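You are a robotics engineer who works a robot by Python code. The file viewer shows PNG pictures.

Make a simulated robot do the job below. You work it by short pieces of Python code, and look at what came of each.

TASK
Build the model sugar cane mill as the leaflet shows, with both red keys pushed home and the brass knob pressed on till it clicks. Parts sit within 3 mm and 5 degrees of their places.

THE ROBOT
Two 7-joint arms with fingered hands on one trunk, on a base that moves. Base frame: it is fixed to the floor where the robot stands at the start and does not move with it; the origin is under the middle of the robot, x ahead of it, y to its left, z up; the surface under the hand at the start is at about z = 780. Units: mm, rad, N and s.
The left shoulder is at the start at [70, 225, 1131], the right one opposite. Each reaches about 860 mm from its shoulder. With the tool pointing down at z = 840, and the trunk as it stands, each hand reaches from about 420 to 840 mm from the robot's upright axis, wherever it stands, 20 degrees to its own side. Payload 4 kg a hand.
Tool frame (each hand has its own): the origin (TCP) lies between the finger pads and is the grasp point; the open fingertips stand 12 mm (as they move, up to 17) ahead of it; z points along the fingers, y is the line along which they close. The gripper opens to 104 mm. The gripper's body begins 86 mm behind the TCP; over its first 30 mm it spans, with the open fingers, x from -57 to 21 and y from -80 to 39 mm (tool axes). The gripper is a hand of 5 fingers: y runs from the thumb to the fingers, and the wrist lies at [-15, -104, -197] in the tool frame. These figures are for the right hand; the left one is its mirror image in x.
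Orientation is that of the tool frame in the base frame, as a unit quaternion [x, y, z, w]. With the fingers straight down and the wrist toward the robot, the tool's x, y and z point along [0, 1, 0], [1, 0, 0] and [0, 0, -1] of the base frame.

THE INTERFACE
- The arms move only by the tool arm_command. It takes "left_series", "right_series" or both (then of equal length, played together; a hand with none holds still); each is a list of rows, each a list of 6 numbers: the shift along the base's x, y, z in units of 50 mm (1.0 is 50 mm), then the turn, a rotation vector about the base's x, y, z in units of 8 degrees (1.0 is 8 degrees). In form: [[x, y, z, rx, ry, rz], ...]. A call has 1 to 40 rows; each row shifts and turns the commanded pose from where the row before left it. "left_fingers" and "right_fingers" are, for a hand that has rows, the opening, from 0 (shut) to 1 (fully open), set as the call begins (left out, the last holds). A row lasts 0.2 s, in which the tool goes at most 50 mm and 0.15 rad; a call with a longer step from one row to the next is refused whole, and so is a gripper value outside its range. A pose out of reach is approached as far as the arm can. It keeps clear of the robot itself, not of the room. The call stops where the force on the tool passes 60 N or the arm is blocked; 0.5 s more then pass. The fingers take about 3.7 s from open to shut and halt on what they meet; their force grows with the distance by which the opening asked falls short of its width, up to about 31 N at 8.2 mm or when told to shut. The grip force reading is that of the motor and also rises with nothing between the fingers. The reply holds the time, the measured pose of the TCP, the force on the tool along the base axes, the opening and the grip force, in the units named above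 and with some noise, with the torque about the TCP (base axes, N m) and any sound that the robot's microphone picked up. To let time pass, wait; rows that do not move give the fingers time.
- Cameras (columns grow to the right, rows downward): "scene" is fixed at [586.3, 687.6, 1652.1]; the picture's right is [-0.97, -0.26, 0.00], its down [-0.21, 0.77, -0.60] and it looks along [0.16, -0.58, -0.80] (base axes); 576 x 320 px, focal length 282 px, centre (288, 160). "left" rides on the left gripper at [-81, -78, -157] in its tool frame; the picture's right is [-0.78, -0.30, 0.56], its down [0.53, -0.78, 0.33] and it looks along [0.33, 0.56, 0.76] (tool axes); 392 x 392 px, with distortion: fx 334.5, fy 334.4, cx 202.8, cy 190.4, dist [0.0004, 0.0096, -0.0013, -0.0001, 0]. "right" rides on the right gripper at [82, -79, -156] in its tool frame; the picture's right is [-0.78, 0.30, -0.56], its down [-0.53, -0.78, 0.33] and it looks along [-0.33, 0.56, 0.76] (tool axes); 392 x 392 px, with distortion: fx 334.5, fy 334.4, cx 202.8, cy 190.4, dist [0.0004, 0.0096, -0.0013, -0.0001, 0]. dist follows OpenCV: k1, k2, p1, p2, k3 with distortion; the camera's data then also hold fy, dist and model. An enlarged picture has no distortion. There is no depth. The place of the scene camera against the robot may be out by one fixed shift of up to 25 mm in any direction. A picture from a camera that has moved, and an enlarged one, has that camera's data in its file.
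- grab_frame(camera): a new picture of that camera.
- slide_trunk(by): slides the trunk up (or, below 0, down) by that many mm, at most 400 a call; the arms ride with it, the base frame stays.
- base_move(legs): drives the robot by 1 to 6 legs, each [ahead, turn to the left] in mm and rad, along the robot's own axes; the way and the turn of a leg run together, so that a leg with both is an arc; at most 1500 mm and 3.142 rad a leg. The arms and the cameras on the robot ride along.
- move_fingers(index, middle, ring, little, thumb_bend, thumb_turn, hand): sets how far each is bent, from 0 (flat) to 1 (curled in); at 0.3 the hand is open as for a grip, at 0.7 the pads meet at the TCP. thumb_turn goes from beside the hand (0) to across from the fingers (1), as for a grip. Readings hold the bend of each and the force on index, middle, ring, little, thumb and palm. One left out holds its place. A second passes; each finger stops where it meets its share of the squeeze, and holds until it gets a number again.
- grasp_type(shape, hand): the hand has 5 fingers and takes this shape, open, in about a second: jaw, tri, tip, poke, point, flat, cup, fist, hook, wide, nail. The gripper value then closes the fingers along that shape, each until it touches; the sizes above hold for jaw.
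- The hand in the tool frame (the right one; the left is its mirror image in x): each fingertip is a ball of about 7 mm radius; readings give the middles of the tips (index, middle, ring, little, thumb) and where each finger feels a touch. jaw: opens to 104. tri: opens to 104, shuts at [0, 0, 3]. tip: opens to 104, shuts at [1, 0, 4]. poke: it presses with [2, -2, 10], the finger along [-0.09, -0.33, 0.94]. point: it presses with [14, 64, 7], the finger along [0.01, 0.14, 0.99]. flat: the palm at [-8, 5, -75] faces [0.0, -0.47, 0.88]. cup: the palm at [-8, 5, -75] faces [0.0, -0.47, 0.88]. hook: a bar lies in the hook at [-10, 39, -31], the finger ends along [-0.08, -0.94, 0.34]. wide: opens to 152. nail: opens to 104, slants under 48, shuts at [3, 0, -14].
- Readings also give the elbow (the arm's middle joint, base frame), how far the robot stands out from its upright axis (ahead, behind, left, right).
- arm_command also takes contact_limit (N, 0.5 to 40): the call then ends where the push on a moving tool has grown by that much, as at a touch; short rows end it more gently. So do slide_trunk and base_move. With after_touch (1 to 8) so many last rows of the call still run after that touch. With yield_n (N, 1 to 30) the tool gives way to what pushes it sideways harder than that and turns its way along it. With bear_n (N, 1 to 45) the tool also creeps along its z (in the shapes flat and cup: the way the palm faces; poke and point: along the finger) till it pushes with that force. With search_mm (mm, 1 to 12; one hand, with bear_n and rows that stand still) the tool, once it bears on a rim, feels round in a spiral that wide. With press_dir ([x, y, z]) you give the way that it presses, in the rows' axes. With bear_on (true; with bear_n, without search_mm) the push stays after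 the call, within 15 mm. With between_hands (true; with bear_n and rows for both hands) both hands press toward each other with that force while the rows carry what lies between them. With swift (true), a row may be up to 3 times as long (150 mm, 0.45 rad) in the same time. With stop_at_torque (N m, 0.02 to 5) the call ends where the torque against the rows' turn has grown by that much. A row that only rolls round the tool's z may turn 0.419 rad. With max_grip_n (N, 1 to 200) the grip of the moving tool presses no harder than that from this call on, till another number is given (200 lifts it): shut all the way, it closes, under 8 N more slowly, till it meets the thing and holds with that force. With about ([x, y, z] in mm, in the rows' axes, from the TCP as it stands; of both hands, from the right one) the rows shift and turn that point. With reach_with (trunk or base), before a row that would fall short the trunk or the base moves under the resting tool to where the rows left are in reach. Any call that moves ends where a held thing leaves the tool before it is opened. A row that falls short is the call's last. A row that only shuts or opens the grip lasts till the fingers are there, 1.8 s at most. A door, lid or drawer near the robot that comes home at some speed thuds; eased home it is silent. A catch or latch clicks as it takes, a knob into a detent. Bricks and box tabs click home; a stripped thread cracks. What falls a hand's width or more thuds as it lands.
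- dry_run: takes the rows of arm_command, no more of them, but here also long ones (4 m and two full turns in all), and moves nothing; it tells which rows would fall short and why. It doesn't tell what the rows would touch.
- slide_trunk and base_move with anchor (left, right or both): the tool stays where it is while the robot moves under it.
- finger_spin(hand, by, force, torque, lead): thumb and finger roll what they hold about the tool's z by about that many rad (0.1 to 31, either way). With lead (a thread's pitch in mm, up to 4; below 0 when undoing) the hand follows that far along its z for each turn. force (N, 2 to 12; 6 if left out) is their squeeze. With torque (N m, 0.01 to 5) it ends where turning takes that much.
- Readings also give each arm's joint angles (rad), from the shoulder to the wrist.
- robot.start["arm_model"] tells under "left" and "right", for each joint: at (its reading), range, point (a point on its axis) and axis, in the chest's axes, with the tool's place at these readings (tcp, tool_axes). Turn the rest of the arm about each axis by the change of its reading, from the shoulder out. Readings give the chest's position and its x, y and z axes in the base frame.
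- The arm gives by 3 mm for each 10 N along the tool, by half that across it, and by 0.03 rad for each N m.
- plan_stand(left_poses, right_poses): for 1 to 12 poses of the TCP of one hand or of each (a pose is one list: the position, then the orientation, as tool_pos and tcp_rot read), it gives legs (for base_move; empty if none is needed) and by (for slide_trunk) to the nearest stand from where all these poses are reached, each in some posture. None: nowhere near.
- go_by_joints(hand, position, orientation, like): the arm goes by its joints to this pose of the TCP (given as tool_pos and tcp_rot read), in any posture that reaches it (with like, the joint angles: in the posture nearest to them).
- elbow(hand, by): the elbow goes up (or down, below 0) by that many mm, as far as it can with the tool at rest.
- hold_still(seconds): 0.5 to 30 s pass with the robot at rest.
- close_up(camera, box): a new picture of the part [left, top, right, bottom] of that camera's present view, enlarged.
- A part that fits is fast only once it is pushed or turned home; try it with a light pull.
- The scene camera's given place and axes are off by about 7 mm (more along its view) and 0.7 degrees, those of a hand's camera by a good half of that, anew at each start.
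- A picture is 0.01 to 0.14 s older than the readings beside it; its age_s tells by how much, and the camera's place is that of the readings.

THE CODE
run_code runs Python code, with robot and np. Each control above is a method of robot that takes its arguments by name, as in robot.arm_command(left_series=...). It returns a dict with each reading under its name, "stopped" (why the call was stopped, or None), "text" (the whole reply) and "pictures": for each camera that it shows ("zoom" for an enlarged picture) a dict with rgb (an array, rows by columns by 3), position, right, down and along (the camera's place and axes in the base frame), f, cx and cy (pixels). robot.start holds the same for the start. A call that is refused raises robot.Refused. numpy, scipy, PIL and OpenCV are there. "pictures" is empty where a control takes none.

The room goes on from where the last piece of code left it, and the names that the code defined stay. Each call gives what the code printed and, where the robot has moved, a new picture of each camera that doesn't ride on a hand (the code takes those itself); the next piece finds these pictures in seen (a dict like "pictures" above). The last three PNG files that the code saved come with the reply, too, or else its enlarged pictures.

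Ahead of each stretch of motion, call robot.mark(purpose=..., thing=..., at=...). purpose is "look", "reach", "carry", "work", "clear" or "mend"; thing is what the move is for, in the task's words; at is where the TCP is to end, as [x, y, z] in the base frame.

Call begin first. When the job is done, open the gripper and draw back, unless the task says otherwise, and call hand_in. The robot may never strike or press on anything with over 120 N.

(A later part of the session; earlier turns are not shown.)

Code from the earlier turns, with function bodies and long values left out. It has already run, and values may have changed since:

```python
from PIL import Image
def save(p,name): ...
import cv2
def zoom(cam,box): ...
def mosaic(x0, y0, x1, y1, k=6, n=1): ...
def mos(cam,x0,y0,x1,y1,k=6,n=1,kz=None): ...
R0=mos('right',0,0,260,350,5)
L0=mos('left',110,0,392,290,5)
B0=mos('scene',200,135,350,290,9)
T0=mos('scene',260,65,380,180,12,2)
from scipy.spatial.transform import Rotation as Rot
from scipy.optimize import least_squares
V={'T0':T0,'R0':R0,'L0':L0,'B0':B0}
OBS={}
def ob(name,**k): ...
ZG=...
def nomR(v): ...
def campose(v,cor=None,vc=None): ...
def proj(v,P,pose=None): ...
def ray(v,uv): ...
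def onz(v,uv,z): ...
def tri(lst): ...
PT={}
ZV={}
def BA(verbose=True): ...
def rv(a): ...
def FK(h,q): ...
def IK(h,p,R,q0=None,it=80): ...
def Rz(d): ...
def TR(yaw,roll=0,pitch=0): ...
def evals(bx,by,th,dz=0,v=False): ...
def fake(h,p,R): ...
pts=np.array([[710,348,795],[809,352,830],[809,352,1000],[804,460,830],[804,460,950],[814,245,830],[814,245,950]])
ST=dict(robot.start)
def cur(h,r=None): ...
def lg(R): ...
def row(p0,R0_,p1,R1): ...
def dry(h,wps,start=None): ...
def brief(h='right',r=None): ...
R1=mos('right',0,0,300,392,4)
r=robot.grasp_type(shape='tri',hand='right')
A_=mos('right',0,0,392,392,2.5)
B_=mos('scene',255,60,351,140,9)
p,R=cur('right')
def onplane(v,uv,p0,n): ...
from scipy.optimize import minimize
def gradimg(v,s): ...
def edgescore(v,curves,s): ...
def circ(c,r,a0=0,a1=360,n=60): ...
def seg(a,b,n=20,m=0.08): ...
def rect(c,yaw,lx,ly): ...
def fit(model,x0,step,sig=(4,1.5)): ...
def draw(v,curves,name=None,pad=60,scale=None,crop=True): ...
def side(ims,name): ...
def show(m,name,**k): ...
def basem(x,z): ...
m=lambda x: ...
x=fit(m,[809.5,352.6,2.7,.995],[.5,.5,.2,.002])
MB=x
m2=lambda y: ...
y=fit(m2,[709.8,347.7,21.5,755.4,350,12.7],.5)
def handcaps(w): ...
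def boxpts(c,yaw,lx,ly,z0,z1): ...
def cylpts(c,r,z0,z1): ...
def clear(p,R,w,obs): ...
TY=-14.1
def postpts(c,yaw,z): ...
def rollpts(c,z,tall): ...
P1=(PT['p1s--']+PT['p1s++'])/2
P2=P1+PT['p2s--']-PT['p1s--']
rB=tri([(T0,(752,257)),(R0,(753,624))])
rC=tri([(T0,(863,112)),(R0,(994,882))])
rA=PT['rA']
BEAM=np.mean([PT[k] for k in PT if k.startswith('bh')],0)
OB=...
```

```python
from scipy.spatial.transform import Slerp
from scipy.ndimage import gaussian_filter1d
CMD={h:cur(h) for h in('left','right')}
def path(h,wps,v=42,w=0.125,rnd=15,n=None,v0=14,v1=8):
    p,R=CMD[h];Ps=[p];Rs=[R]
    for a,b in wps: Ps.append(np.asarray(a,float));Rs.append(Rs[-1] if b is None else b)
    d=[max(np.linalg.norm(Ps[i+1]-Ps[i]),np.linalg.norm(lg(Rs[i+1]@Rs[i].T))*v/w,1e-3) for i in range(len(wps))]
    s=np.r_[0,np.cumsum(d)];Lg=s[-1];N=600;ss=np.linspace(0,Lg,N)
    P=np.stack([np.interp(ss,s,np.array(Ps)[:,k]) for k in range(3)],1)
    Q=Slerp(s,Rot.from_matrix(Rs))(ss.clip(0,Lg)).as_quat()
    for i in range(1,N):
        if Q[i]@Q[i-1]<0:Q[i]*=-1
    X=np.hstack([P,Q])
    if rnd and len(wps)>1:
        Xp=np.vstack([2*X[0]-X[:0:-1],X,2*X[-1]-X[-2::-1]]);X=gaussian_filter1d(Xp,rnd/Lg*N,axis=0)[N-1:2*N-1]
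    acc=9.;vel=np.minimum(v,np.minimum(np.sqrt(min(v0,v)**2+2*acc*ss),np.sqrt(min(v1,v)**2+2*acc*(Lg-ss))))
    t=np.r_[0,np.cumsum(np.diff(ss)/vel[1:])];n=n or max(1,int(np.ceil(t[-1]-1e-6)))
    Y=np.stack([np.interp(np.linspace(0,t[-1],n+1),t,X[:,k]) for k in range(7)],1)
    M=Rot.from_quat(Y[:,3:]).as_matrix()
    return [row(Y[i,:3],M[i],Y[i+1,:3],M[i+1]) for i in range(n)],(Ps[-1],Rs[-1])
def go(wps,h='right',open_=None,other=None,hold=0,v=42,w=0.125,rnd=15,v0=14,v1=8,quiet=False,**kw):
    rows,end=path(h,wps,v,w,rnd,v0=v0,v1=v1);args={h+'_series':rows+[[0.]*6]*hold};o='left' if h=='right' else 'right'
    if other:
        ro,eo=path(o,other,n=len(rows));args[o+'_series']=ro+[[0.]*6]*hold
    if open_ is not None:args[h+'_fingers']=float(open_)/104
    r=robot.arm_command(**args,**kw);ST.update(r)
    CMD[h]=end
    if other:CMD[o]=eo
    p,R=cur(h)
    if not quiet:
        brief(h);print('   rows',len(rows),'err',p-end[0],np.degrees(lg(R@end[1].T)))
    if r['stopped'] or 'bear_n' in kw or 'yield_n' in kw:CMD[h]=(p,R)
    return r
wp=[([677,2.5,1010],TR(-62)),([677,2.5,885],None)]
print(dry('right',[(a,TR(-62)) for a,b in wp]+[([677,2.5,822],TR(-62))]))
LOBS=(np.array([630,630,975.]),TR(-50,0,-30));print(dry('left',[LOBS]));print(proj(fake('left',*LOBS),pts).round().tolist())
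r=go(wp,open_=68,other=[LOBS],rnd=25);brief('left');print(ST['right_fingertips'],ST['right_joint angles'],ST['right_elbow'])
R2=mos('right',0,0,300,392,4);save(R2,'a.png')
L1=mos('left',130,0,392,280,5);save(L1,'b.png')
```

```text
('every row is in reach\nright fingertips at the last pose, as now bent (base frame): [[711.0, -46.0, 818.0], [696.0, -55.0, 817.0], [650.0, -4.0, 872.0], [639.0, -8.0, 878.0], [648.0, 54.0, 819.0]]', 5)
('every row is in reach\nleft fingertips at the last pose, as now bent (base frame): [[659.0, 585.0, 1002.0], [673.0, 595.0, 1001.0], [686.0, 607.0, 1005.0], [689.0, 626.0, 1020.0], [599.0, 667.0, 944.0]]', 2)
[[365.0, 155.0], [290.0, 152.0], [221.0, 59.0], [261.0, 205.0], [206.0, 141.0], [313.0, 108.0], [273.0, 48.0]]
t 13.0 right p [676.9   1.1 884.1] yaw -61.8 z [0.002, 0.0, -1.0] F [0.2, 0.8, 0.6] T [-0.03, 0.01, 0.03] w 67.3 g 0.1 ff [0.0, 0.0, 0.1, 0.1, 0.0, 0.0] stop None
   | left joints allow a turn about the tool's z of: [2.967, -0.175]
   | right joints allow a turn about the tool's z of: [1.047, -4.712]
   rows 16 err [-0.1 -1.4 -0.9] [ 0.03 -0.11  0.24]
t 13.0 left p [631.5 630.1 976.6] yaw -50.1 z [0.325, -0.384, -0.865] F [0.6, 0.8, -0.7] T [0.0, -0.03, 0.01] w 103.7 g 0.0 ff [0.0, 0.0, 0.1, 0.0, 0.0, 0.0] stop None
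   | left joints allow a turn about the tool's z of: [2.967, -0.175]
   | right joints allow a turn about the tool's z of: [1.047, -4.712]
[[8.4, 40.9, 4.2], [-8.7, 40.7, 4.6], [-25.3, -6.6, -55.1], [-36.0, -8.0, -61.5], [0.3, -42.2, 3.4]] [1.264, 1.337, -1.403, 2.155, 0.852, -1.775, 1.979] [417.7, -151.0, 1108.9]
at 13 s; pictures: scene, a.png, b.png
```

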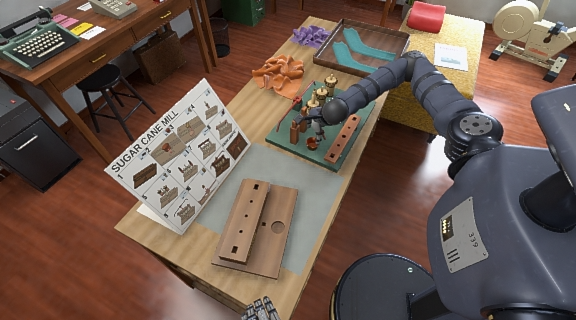

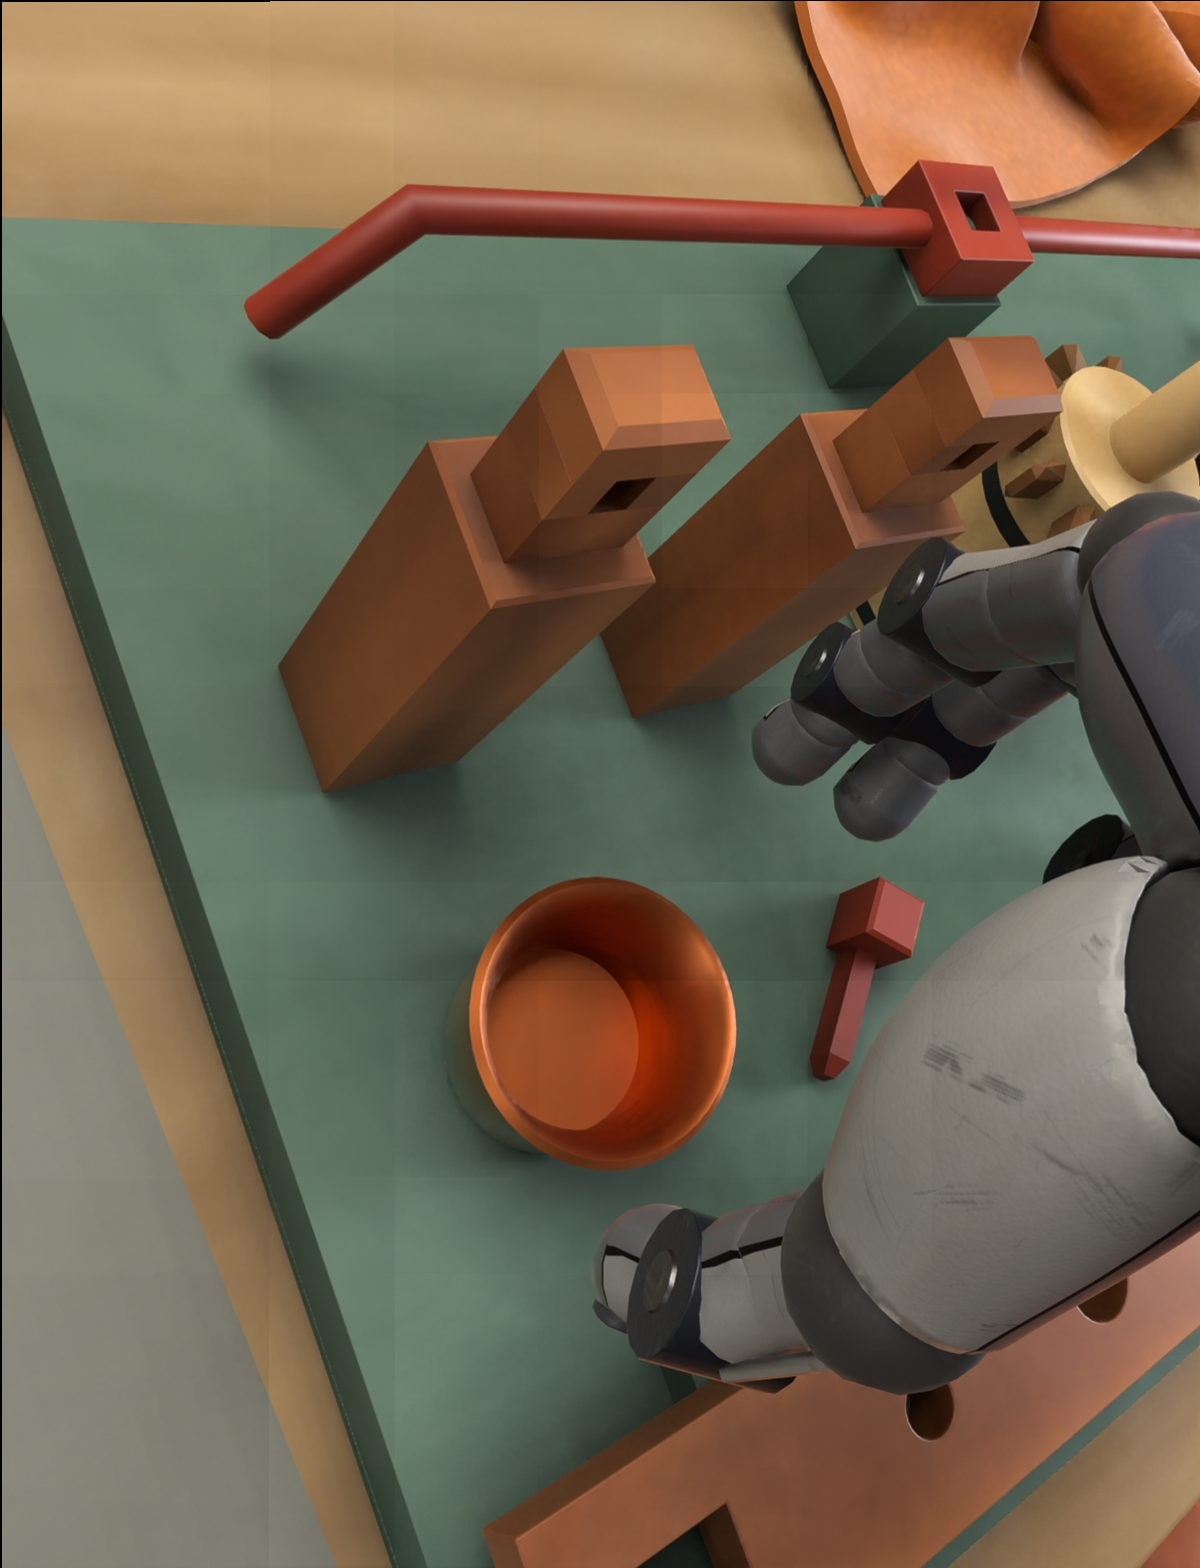

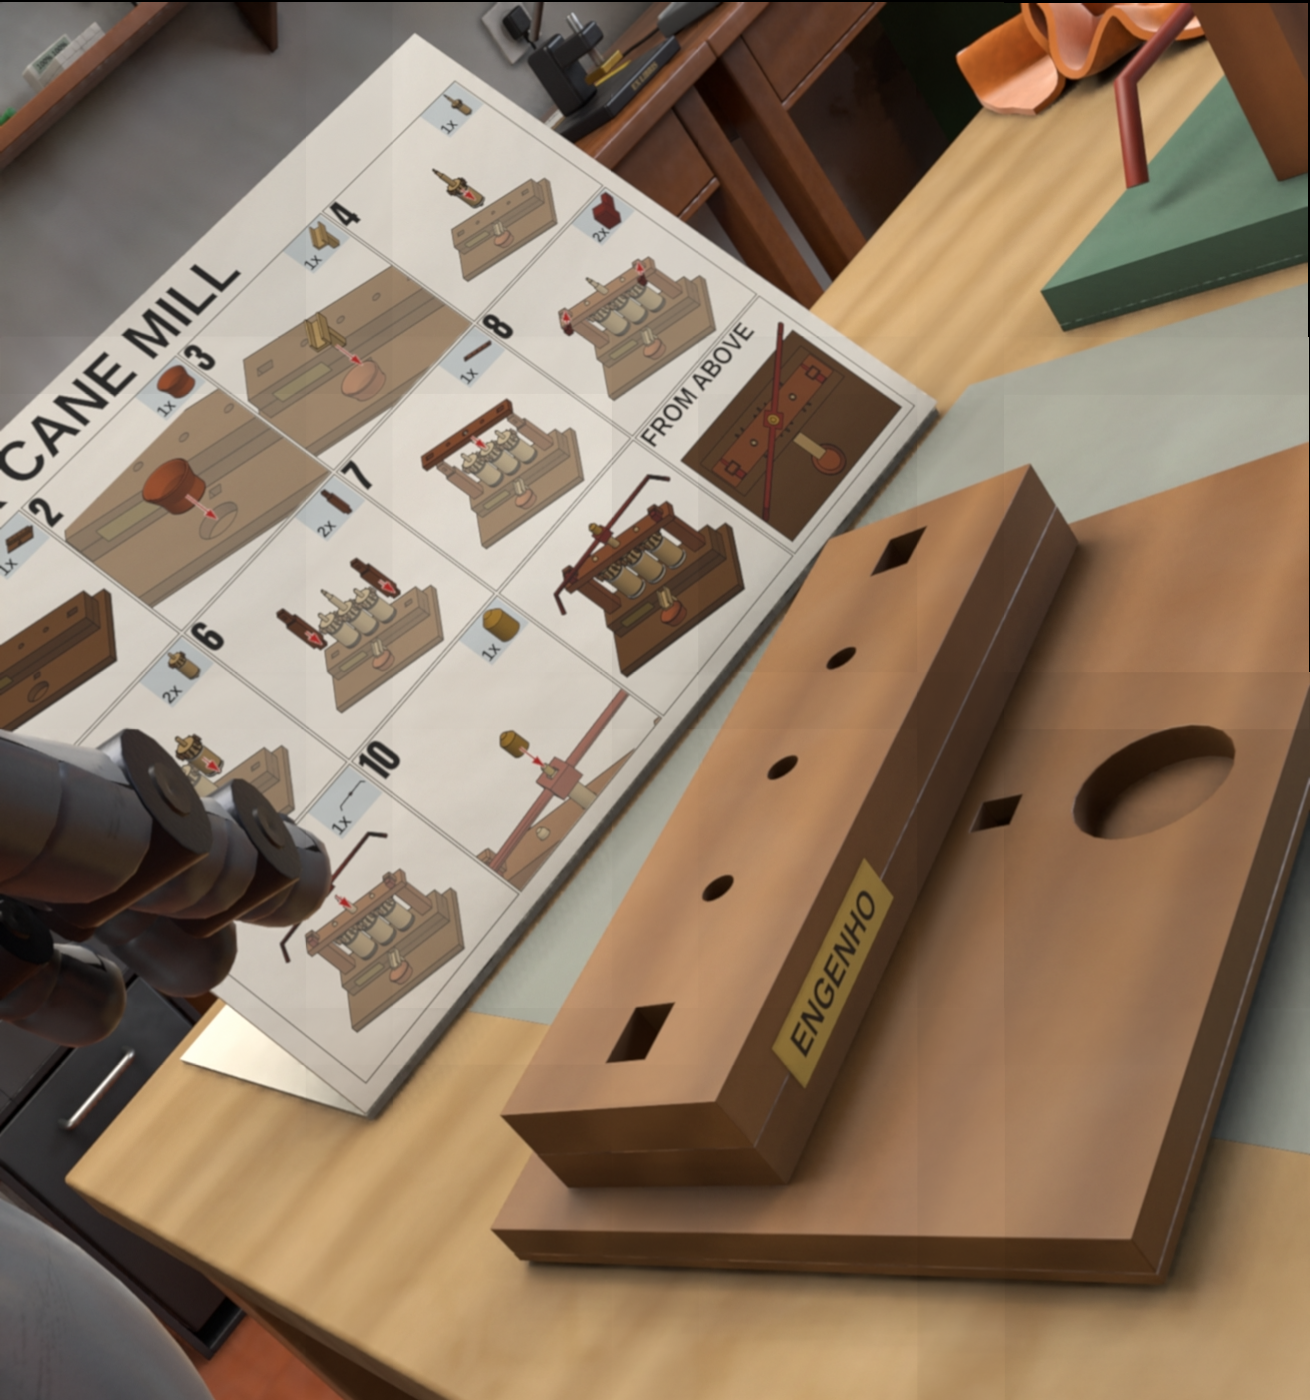

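```python
V['R2']=R2;V['L1']=L1
def addv(k,d):
    for n,uv in d.items():
        if n in PT: print(n,(proj(V[k],PT[n])-uv).round(1),end='; ')
        ob(n,**{k:uv})
    print()
addv('B0',{'h2':(416.5,729),'h3':(368.5,869),'m2+-':(301,996),'m2--':(345,1005),'m2-+':(326,1068),'m2++':(280,1058),'bl++':(165,1088),'bl-+':(407,1143),'pl++':(97,1150),'pl-+':(696,1292),'sq+-':(562,783),'sq--':(597,790),'sq-+':(588,823),'sq++':(553,816)})
addv('L1',{'h1':(841.5,658),'h2':(782.5,767.5),'h3':(718,888),'m1+-':(893,536),'m1--':(927,526),'m1-+':(906,566),'m1++':(871,576),'m2+-':(637,1006),'m2--':(675,1002),'m2-+':(645,1060),'m2++':(606,1063),'bl++':(500,1115),'bl-+':(716,1101),'bl--':(1031,464),'pl++':(491,1229),'pl-+':(1131,1239),'sq+-':(986,801),'sq--':(1023,794),'sq-+':(1008,826),'sq++':(971,832),'tray++':(1041,291),'mat+-':(969,385)})
addv('R2',{'hub++':(918,160),'hub+-':(994,166),'hub--':(1034,261),'hub-+':(959,260),'p1b-+':(326,793),'p1b--':(459,761),'p2b-+':(635,718),'p1s++':(428,442),'p1s-+':(493,608),'p1s--':(656,582),'p2s-+':(857,548),'p2s--':(965,531),'beam++':(518,1534),'bh2+-':(727,1502)})
ZG['bl']+=['h2','h3','m2+-','m2--','m2-+','m2++','bl++','bl-+'];ZG['pl']+=['pl++','pl-+','sq+-','sq--','sq-+','sq++']
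import time;t0=time.time();BA();print(time.time()-t0)
p,R=cur('right');print(proj(R2,p+np.array(ST['right_fingertips'])@R.T))
def fitcirc(lst,x0,fixz=None):
    def f(x):
        z=x[2] if fixz is None else fixz
        return [np.linalg.norm(onz(v,uv,z)[:2]-x[:2])-x[3] for v,uvs in lst for uv in uvs]
    s=least_squares(f,x0);return s.x,np.abs(s.fun).max()
print(fitcirc([(R2,[(469,1020),(737,1025),(598,877),(610,1170)]),(T0,[(551,926),(719,928),(635,863),(635,990)])],[677,2,826,26]))
m=lambda x:[(v,basem(np.r_[x[:3],x[3]],x[4])) for v in (B0,L1)]
x=fit(m,np.r_[PT['h2'][:2],2.7,1,ZV['bl']],[.5,.5,.2,.002,.3]);print('base',x.round(3).tolist());MB=x
```

```text
h1 [11.8 -0.3]; m1+- [10.3  1.6]; m1-- [13.2 -2.3]; m1-+ [15.2 -4.6]; m1++ [12.1 -1.1]; bl-- [14.9 -3.7]; tray++ [16.5 -3.8]; mat+- [15.5 -2.4]; 
hub++ [-0.1 26.8]; hub+- [-2.5 27.4]; hub-- [-0.5 26.8]; hub-+ [ 2.2 26.2]; p1b-+ [-2.7 36.1]; p1b-- [-1.6 36.8]; p2b-+ [-0.1 31.5]; p1s++ [ 0.2 39.8]; p1s-+ [ 0.3 39.2]; p1s-- [ 0.7 39.1]; p2s-+ [ 2.7 34.2]; p2s-- [ 1.9 30.9]; beam++ [ 1.2 57.4]; bh2+- [ 7.2 45. ]; 
T0 rms 0.94 [] 
R0 rms 0.83 [] [ 0.27 -0.1  -0.29  0.84  0.76 -0.21]
L0 rms 0.71 [] [ 0.02 -0.02  0.08  0.12 -0.51 -0.23]
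B0 rms 0.58 [] 
R1 rms 0.92 [] [-0.18  0.08  0.27  0.51  0.02  0.61]
R2 rms 0.67 [] [-0.01  0.07 -0.02 -2.28 -0.86 -0.49]
L1 rms 0.73 [('m1+-', array([-1.6,  2.7]))] [ 0.   -0.02 -0.03 -0.19  0.73  0.36]
scene [-0.55 11.87 17.89 -0.02 -0.58 -4.66] sd [1.76 2.   2.75 1.68 1.72 1.53]
left [ 1.46 -1.95  5.56 -1.62  5.34  3.15] sd [1.67 1.22 1.63 1.87 1.68 1.6 ]
right [  6.45   2.75  -4.19 -13.67  -1.52  -2.61] sd [1.16 0.96 1.76 1.99 1.88 1.67]
{'tray': 799.6, 'beam': 824.8, 'hub': 854.2, 'sh': 884.2, 'table': 777.9, 'pl': 795.3, 'bl': 829.3}
1.018488883972168
[[ 796.73  731.19]
 [ 875.64  788.52]
 [1177.94 1031.44]
 [1282.48 1076.2 ]
 [ 653.29 1261.64]]
(array([678.04,  -2.76, 827.08,  26.14]), np.float64(0.4315698064253439))
base [812.05, 348.393, 2.68, 0.999, 829.43]
at 13 s; pictures: none, as the robot has not moved
```

```python
def sync(h='right'):
    CMD[h]=cur(h)
def truetool(v,h='right'):
    p,R=cur(h);c0,R0_=campose(v,vc=np.zeros(6));c1,R1_=campose(v);dR=R1_@R0_.T
    return c1+dR@(p-c0),dR@R
print(truetool(R2)[0],cur('right')[0]);CMD['right']=truetool(R2)
r=go([([678,-2.8,860],TR(-62)),([678,-2.8,826],None)],v=25)
r=go([(CMD['right'][0],None)],open_=0,max_grip_n=8)
print(ST['right_fingertips']);print([ (k,ST[k]) for k in r if k not in robot.start])
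G=mos('right',100,130,300,360,4);save(G,'a.png')
```

```text
[676.56   1.48 883.92] [676.9   1.1 884.1]
t 14.8 right p [678.6  -2.7 826.2] yaw -62.3 z [0.0, 0.0, -1.0] F [0.1, 1.0, -1.2] T [-0.04, -0.01, 0.0] w 67.5 g 0.0 ff [0.0, 0.0, 0.0, 0.1, 0.0, 0.0] stop None
   | right joints allow a turn about the tool's z of: [1.047, -4.712]
   rows 4 err [0.6 0.1 0.2] [ 0.    0.   -0.34]
t 17.7 right p [678.6  -2.6 826.2] yaw -62.3 z [0.0, 0.0, -1.0] F [0.3, -0.1, -0.3] T [0.01, 0.02, 0.01] w 0.0 g 3.2 ff [0.0, 0.0, 0.0, 0.1, 0.0, 0.0] stop None
   | right_mean force: [0.06, -0.09, 0.0]
   | right joints allow a turn about the tool's z of: [1.047, -4.712]
   rows 1 err [0.6 0.2 0.2] [ 0.    0.   -0.34]
[[9.3, 2.1, 4.4], [-9.4, 2.8, 4.0], [-24.5, -7.4, -56.0], [-36.0, -8.0, -61.5], [-0.1, -6.4, 3.8]]
[('left_mean force', [0.07, 0.14, -0.02]), ('right_mean force', [0.06, -0.09, 0.0]), ("right joints allow a turn about the tool's z of", [1.047, -4.712])]
at 18 s; pictures: scene, a.png
```

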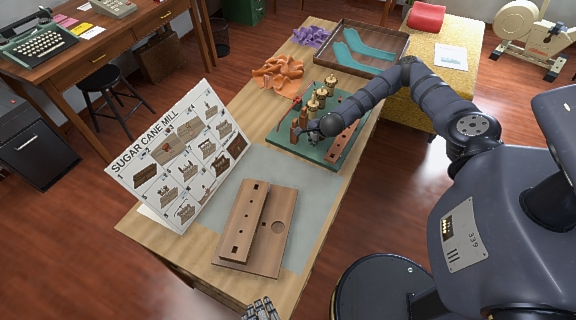

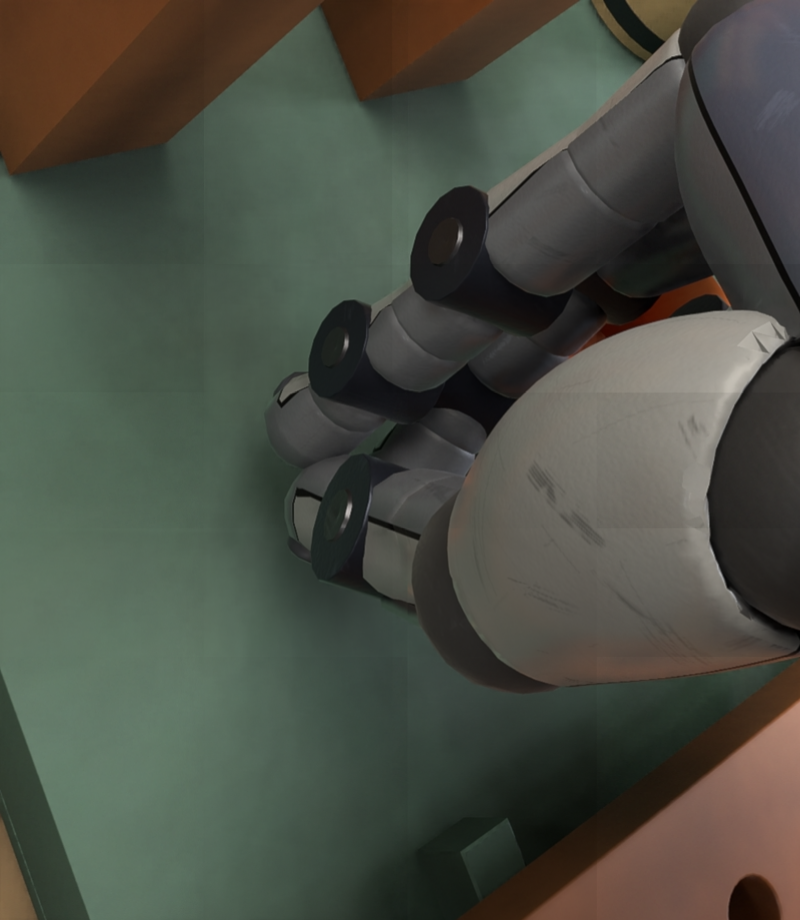

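```python
print(r['text'])
T1=mos('scene',260,65,380,180,10);save(T1,'a.png')
save(mos('right',0,0,392,392,3),'b.png')
```

```text
clock: 17.7
left_tool_pos: [631.1, 630.6, 976.8]
left_tcp_rot: [0.907, 0.33, 0.09, 0.244]
left_contact_force: [1.0, 0.0, -0.5]
left_mean force: [0.07, 0.14, -0.02]
left_torque: [0.04, -0.01, -0.01]
left_grip_width: 103.7
left_grasp_force: 0.1
left_shape: jaw
left_bend: [0.3, 0.3, 0.3, 0.3, 0.3, 0.97]
left_finger forces: [0.1, 0.1, 0.0, 0.0, 0.0, 0.0]
left_fingertips: [[-5.7, 58.4, 3.2], [10.9, 59.2, 3.9], [27.6, 59.5, 0.0], [42.9, 57.3, -19.0], [-0.6, -59.6, 2.7]]
left_joint angles: [0.429, 1.34, -0.44, 2.126, 1.972, -0.613, -0.634]
left_elbow: [244.2, 918.8, 1064.4]
right_tool_pos: [678.6, -2.6, 826.2]
right_tcp_rot: [0.971, 0.239, 0.0, 0.0]
right_contact_force: [0.3, -0.1, -0.3]
right_mean force: [0.06, -0.09, 0.0]
right_torque: [0.01, 0.02, 0.01]
right_grip_width: 0.0
right_grasp_force: 3.2
right_shape: tri
right_bend: [0.71, 0.71, 0.95, 0.96, 0.7, 1.0]
right_finger forces: [0.0, 0.0, 0.0, 0.1, 0.0, 0.0]
right_fingertips: [[9.3, 2.1, 4.4], [-9.4, 2.8, 4.0], [-24.5, -7.4, -56.0], [-36.0, -8.0, -61.5], [-0.1, -6.4, 3.8]]
right_joint angles: [1.147, 1.306, -1.457, 2.1, 0.749, -1.67, 2.053]
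right_elbow: [420.3, -152.3, 1091.3]
right joints allow a turn about the tool's z of: [1.047, -4.712]
trunk travel left (down, up): [-626.0, 314.0]
robot x, y, heading: [187.8, 366.6, 0.121]
stands out: [539.0, 270.0, 620.0, 608.0]
chest position: [189.9, 365.1, 1130.4]
chest axes: [[0.9925, 0.1221, -0.0001], [-0.1221, 0.9925, 0.0], [0.0001, 0.0, 1.0]]
at 18 s; pictures: a.png, b.png
```

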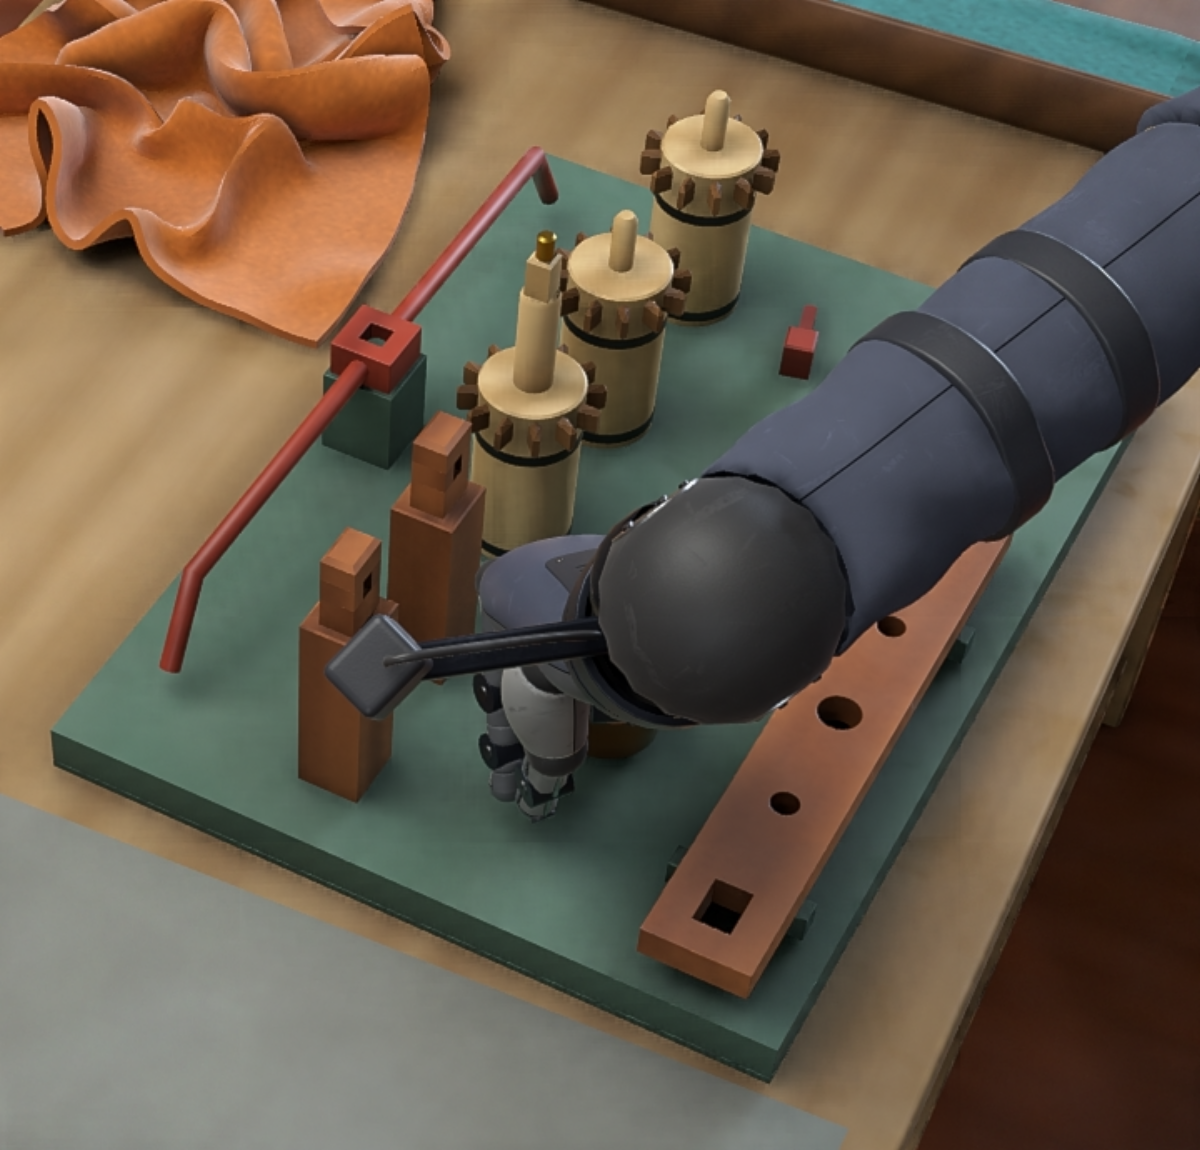

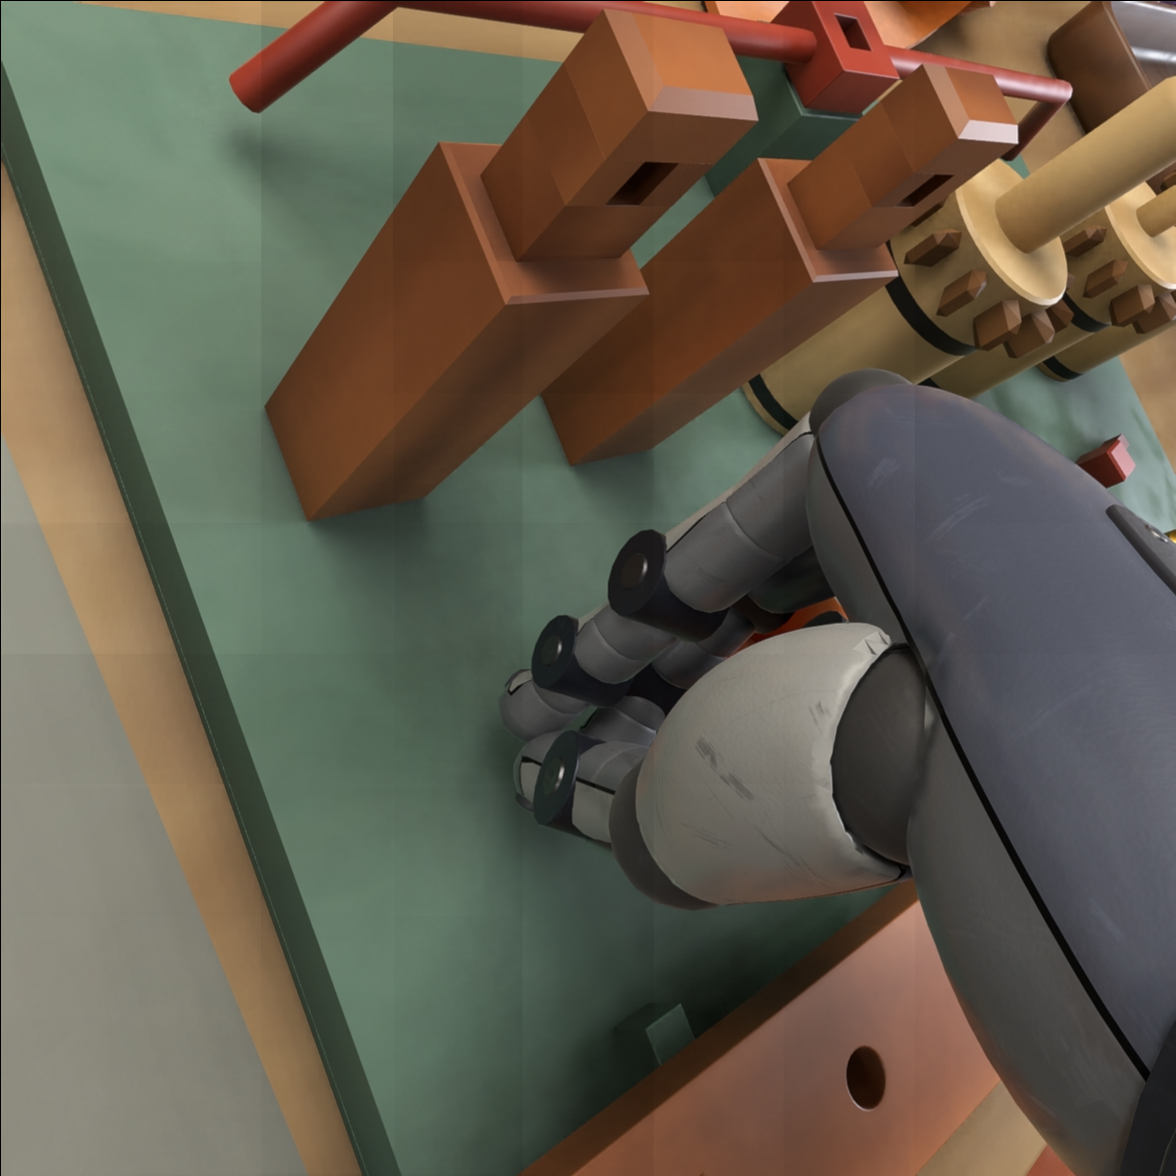

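```python
e=onz(T1,(612,758),800.5);d=ray(T1,(612,758))[1][:2];c=e[:2]+21*d/np.linalg.norm(d);print(e,c)
V['R3']=mos('right',0,0,392,392,3)
addv('R3',{'p1b-+':(309,522),'p1s++':(440,142),'p1s-+':(506,304),'p1s--':(649,293),'p2s-+':(814,282),'p2s--':(897,275),'p2b-+':(572,465),'hub--':(898,76),'hub-+':(846,71)})
robot.mark(purpose='mend',thing='copper pot',at=[float(c[0]),float(c[1]),826])
r=go([([680,-2,856],None),([c[0],c[1],872],None)],open_=66,v=20,rnd=8,hold=2)
R4=mos('right',0,0,330,392,4);save(R4,'a.png')
T2=mos('scene',280,115,370,168,12);save(T2,'b.png')
```

```text
[651.11 -41.05 800.5 ] [652.95 -61.97]
p1b-+ [ 1.6 -6.2]; p1s++ [ 1.5 -9.1]; p1s-+ [ 3.7 -9.9]; p1s-- [ 2.2 -6.4]; p2s-+ [ 2.3 -7.1]; p2s-- [ 2.7 -5.1]; p2b-+ [ 0.8 -3.2]; hub-- [1.9 0.6]; hub-+ [-2.  -3.1]; 
t 19.5 right p [653.4 -61.6 872.8] yaw -62.3 z [-0.0, 0.002, -1.0] F [-0.1, 0.4, 0.4] T [0.01, -0.01, 0.01] w 66.0 g 0.0 ff [0.0, 0.0, 0.0, 0.0, 0.0, 0.1] stop None
   | right_mean force: [-0.03, -0.23, 0.06]
   | right joints allow a turn about the tool's z of: [1.222, -4.538]
   rows 6 err [0.45 0.37 0.8 ] [ 0.11  0.03 -0.34]
at 20 s; pictures: scene, a.png, b.png
```

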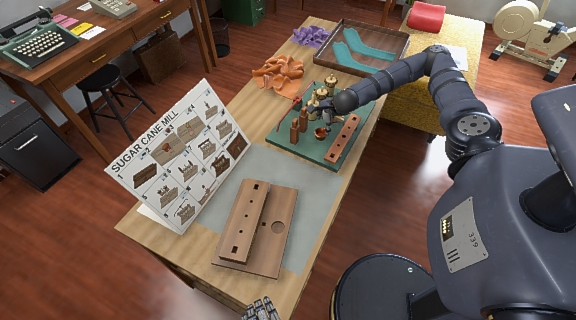

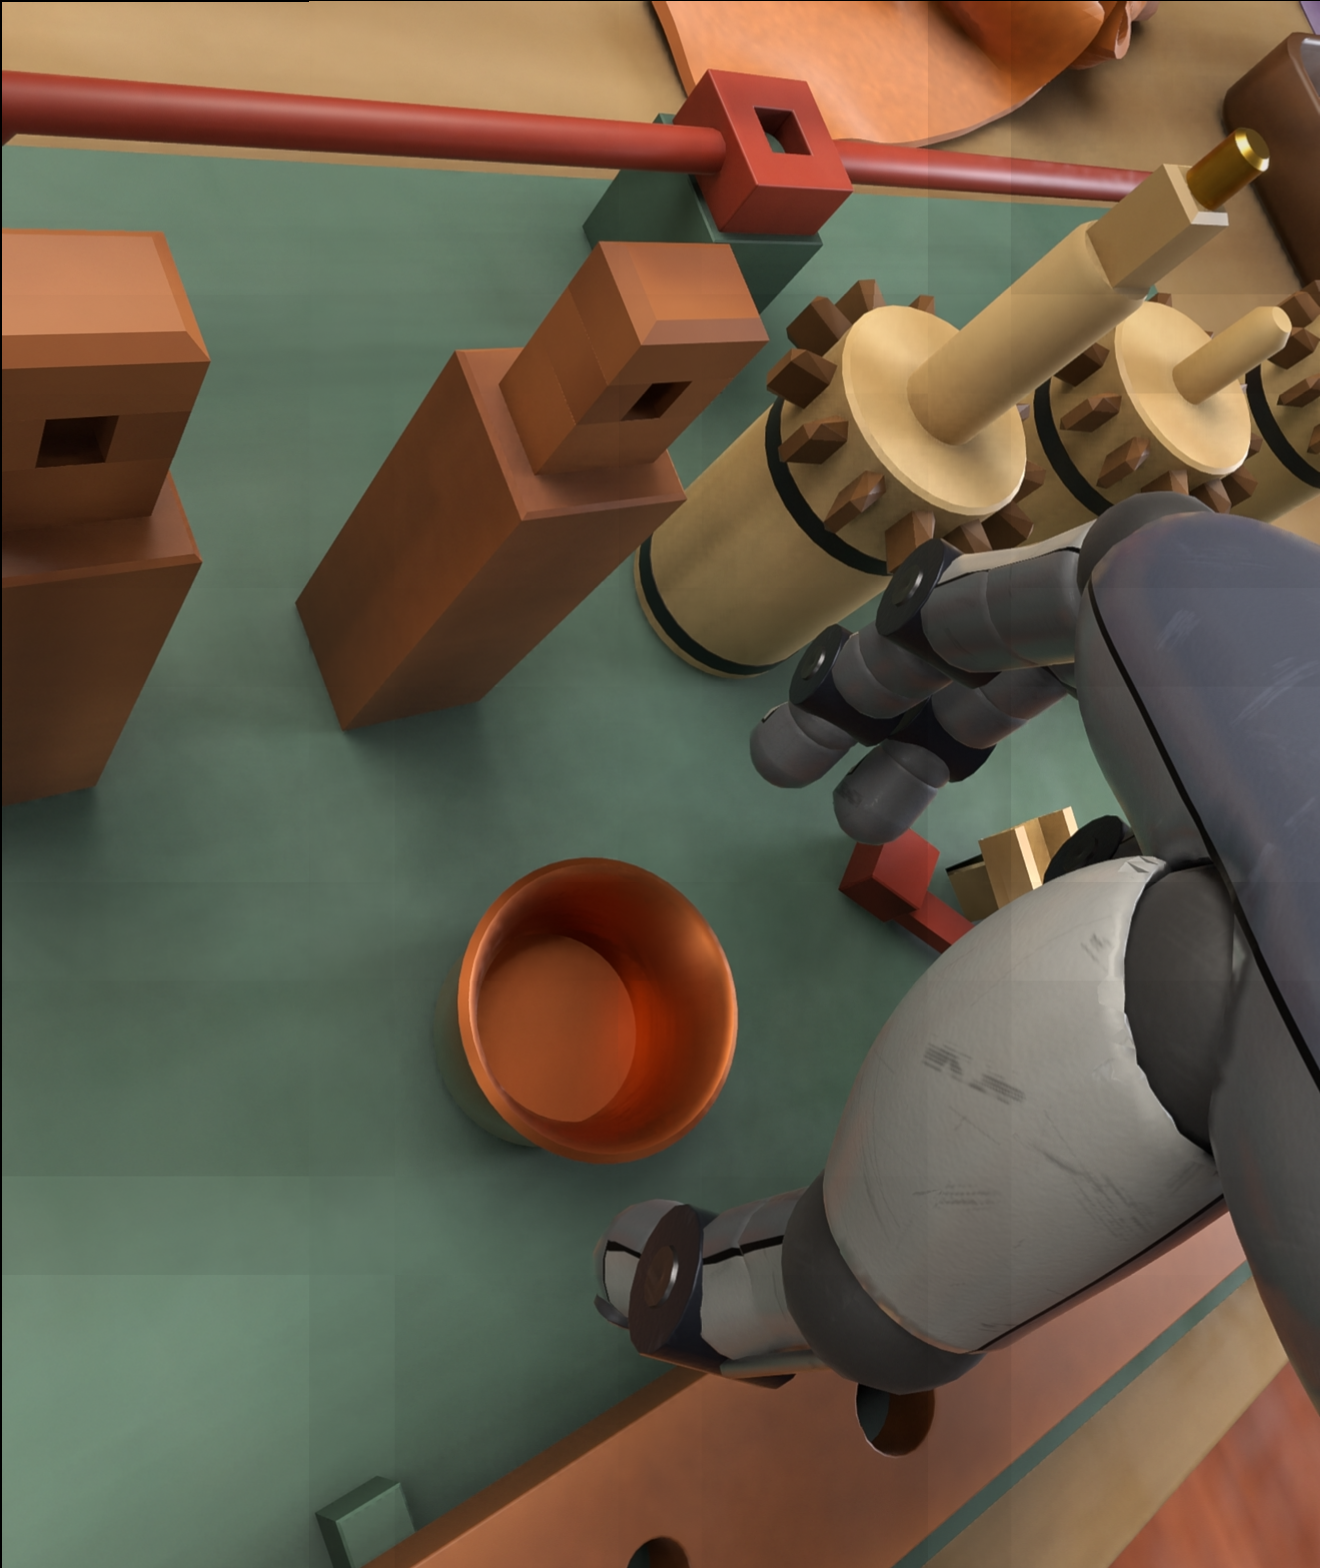

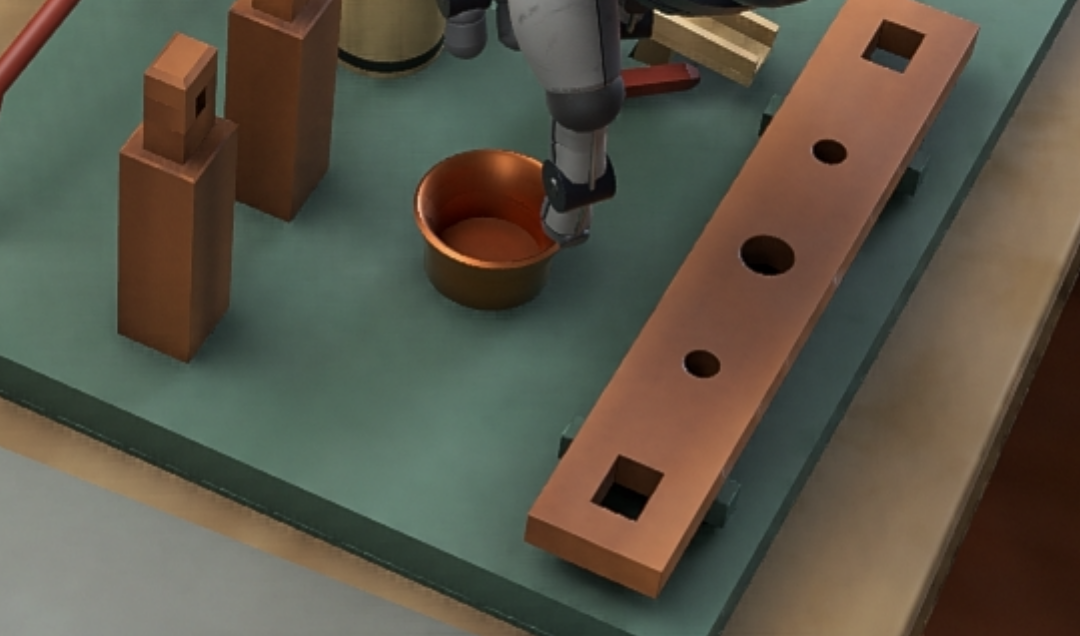

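```python
V['R4']=R4
addv('R4',{'hub++':(709,69),'hub+-':(808,81),'hub--':(853,190),'hub-+':(754,186),'p2b-+':(345,730),'p2b--':(480,702),'p2s-+':(523,519),'p2s--':(687,499),'p1s--':(202,563),'p1b--':(96,788),'rA':(1255,151)})
BA()
PC,e=fitcirc([(R4,[(457,1005),(739,1015),(592,857),(606,1165)]),(T2,[(414,205),(490,149),(492,269)])],[653,-62,826,26]);print(PC,e)
zt=ZV['tray']
cv=[circ([PC[0],PC[1],z],r) for z,r in((zt,20.8),(zt+15,20.8),(PC[2],PC[3]))]
m=lambda x:[(v,basem(np.r_[x[:3],x[3]],x[4])) for v in (B0,L1)]
MB=fit(m,np.r_[PT['h2'][:2],2.7,1,ZV['bl']],[.5,.5,.2,.002,.3]);print('base',MB.round(3).tolist())
def M(x,y,z): return np.array([MB[0],MB[1],MB[4]])+Rz(MB[2])@np.array([x,y,z],float)
c2=[circ(M(-100,0,-34),21.5),circ(M(-100,0,-46),21.5)]+rect(M(-54,0,-46),MB[2],12.8,12.8)
side([draw(R4,cv),draw(T2,cv,pad=30),draw(B0,c2,pad=30)],'a.png')
print(truetool(R4)[0]);p,R=cur('right');print(proj(R4,p+np.array(ST['right_fingertips'])@R.T))
```

```text
hub++ [8.3 0.5]; hub+- [7.1 1.4]; hub-- [8.6 1.8]; hub-+ [11.  -0.2]; p2b-+ [ 8.6 -1.3]; p2b-- [ 7.8 -4.3]; p2s-+ [13.  -1.6]; p2s-- [10.  -1.5]; p1s-- [13.  -3.3]; p1b-- [ 7.9 -3. ]; rA [11. -4.]; 
T0 rms 0.92 [] 
R0 rms 1.02 [('hub--', array([ 3. , -3.1])), ('hub-+', array([-0.7, -2.6]))] [ 0.23 -0.06 -0.22  1.21  0.94 -0.4 ]
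L0 rms 0.74 [] [ 0.04 -0.06  0.08  0.1  -0.5  -0.25]
B0 rms 0.58 [] 
R1 rms 0.99 [] [-0.3   0.1   0.36  0.75 -0.44  0.49]
R2 rms 0.62 [] [-0.4   0.63 -0.09 -1.47 -1.09 -1.12]
L1 rms 0.74 [('m1+-', array([-1.6,  2.7]))] [-0.02  0.02 -0.04 -0.2   0.7   0.36]
R3 rms 1.04 [('hub-+', array([-3. , -0.1]))] [-0.04 -0.66 -0.11 -0.36 -0.66  0.05]
R4 rms 0.71 [] [ 0.74 -0.    0.05 -0.58  1.26  0.77]
scene [-0.46 11.09 17.14 -0.73 -0.88 -5.61] sd [1.66 1.92 2.61 1.58 1.59 1.5 ]
left [ 1.31 -2.43  4.9  -2.62  4.89  2.86] sd [1.58 1.19 1.57 1.86 1.64 1.58]
right [  6.99   1.61  -4.45 -15.2   -2.06  -3.64] sd [1.06 0.86 1.67 1.79 1.55 1.59]
{'tray': 799.7, 'beam': 825.1, 'hub': 854.4, 'sh': 884.5, 'table': 778.1, 'pl': 795.6, 'bl': 829.7}
[657.7  -60.4  826.91  26.19] 0.21085208938479738
base [812.049, 348.691, 2.727, 1.0, 829.743]
[652.78 -62.17 873.27]
[[ 788.65  732.21]
 [ 872.21  789.55]
 [1170.81 1034.06]
 [1272.46 1073.31]
 [ 654.37 1245.97]]
at 20 s; pictures: a.png
```

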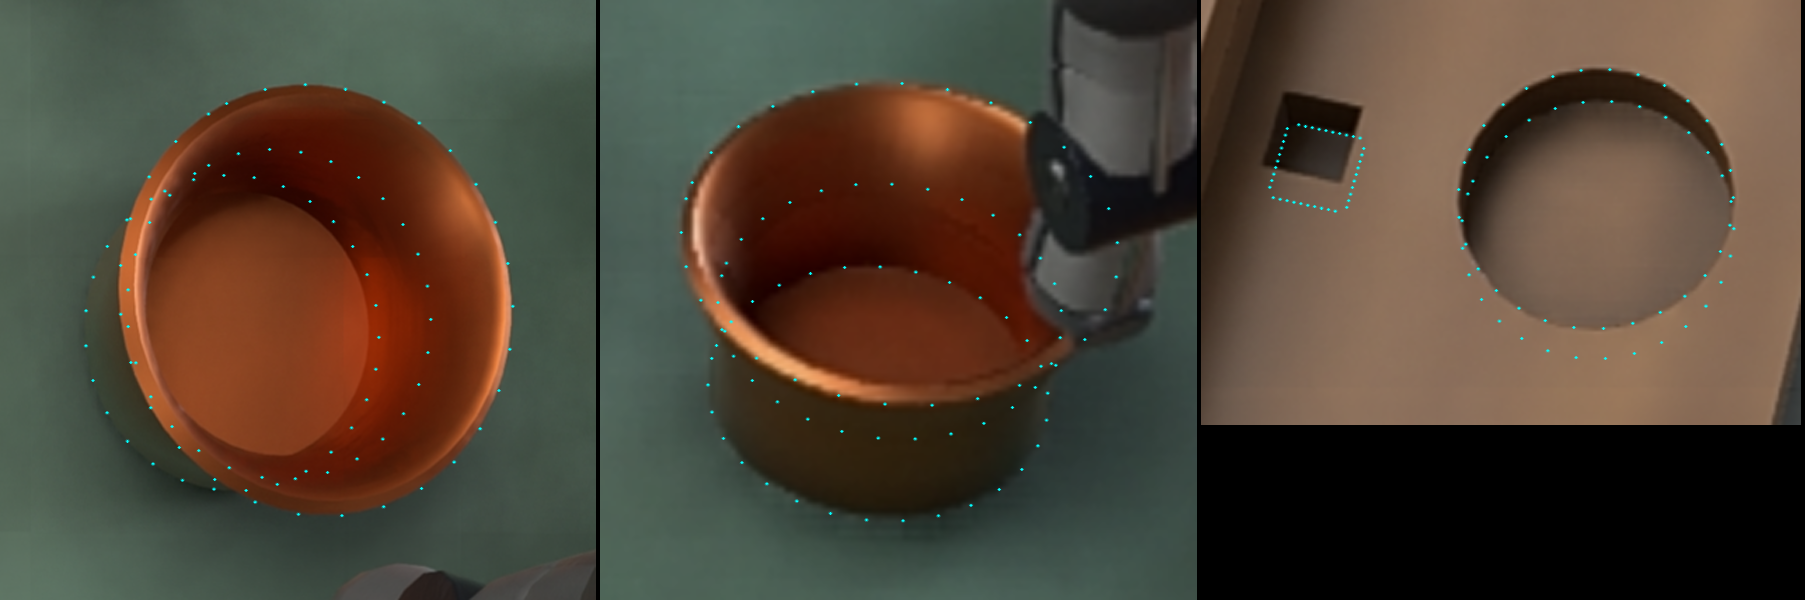

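```python
p,R=cur('right')
for n,uv,x in [('PIP',(910,587),17.5),('DIP',(820,662),16.5),('IP',(660,1273),9.5)]:print(n,R.T@(onplane(R4,uv,p+R[:,0]*x,R[:,0])-p))
print(clear(np.array([657.7,-60.4,817.5]),TR(-62),66,{k:OB[k] for k in OB if k!='k2'}))
r=go([([657.8,-60.2,850],TR(-62)),([657.8,-60.2,817],None)],v=18,rnd=6)
r=go([(CMD['right'][0],None)],open_=44,max_grip_n=4,hold=1);print(ST['right_fingertips'])
G=mos('right',100,130,300,360,4);save(G,'a.png')
T2=mos('scene',300,115,345,150,18);save(T2,'b.png')
```

```text
PIP [ 17.5   42.03 -37.13]
DIP [ 16.5   40.27 -14.82]
IP [  9.5  -48.78 -20.53]
{'p2': 24.3, 'rA': 18.7}
t 20.7 right p [658.  -60.3 817.4] yaw -62.3 z [0.0, 0.0, -1.0] F [0.2, -0.3, -0.6] T [0.01, -0.01, 0.01] w 66.0 g 0.0 ff [0.0, 0.0, 0.0, 0.0, 0.0, 0.0] stop None
   | right joints allow a turn about the tool's z of: [1.396, -1.222]
   rows 4 err [ 0.2 -0.1  0.4] [ 0.    0.   -0.34]
t 22.2 right p [657.8 -60.2 817.6] yaw -62.3 z [0.0, 0.0, -1.0] F [0.6, 0.4, -0.2] T [0.01, -0.01, -0.03] w 44.8 g 0.0 ff [0.1, 0.0, 0.0, 0.0, 0.0, 0.1] stop None
   | right_mean force: [-0.17, -0.02, 0.25]
   | right joints allow a turn about the tool's z of: [1.396, -1.222]
   rows 1 err [0.  0.  0.6] [ 0.    0.   -0.34]
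[[7.8, 28.5, 4.3], [-7.8, 29.1, 2.9], [-25.6, -7.4, -56.1], [-36.0, -8.2, -62.7], [0.3, -28.7, 3.3]]
at 22 s; pictures: scene, a.png, b.png
```

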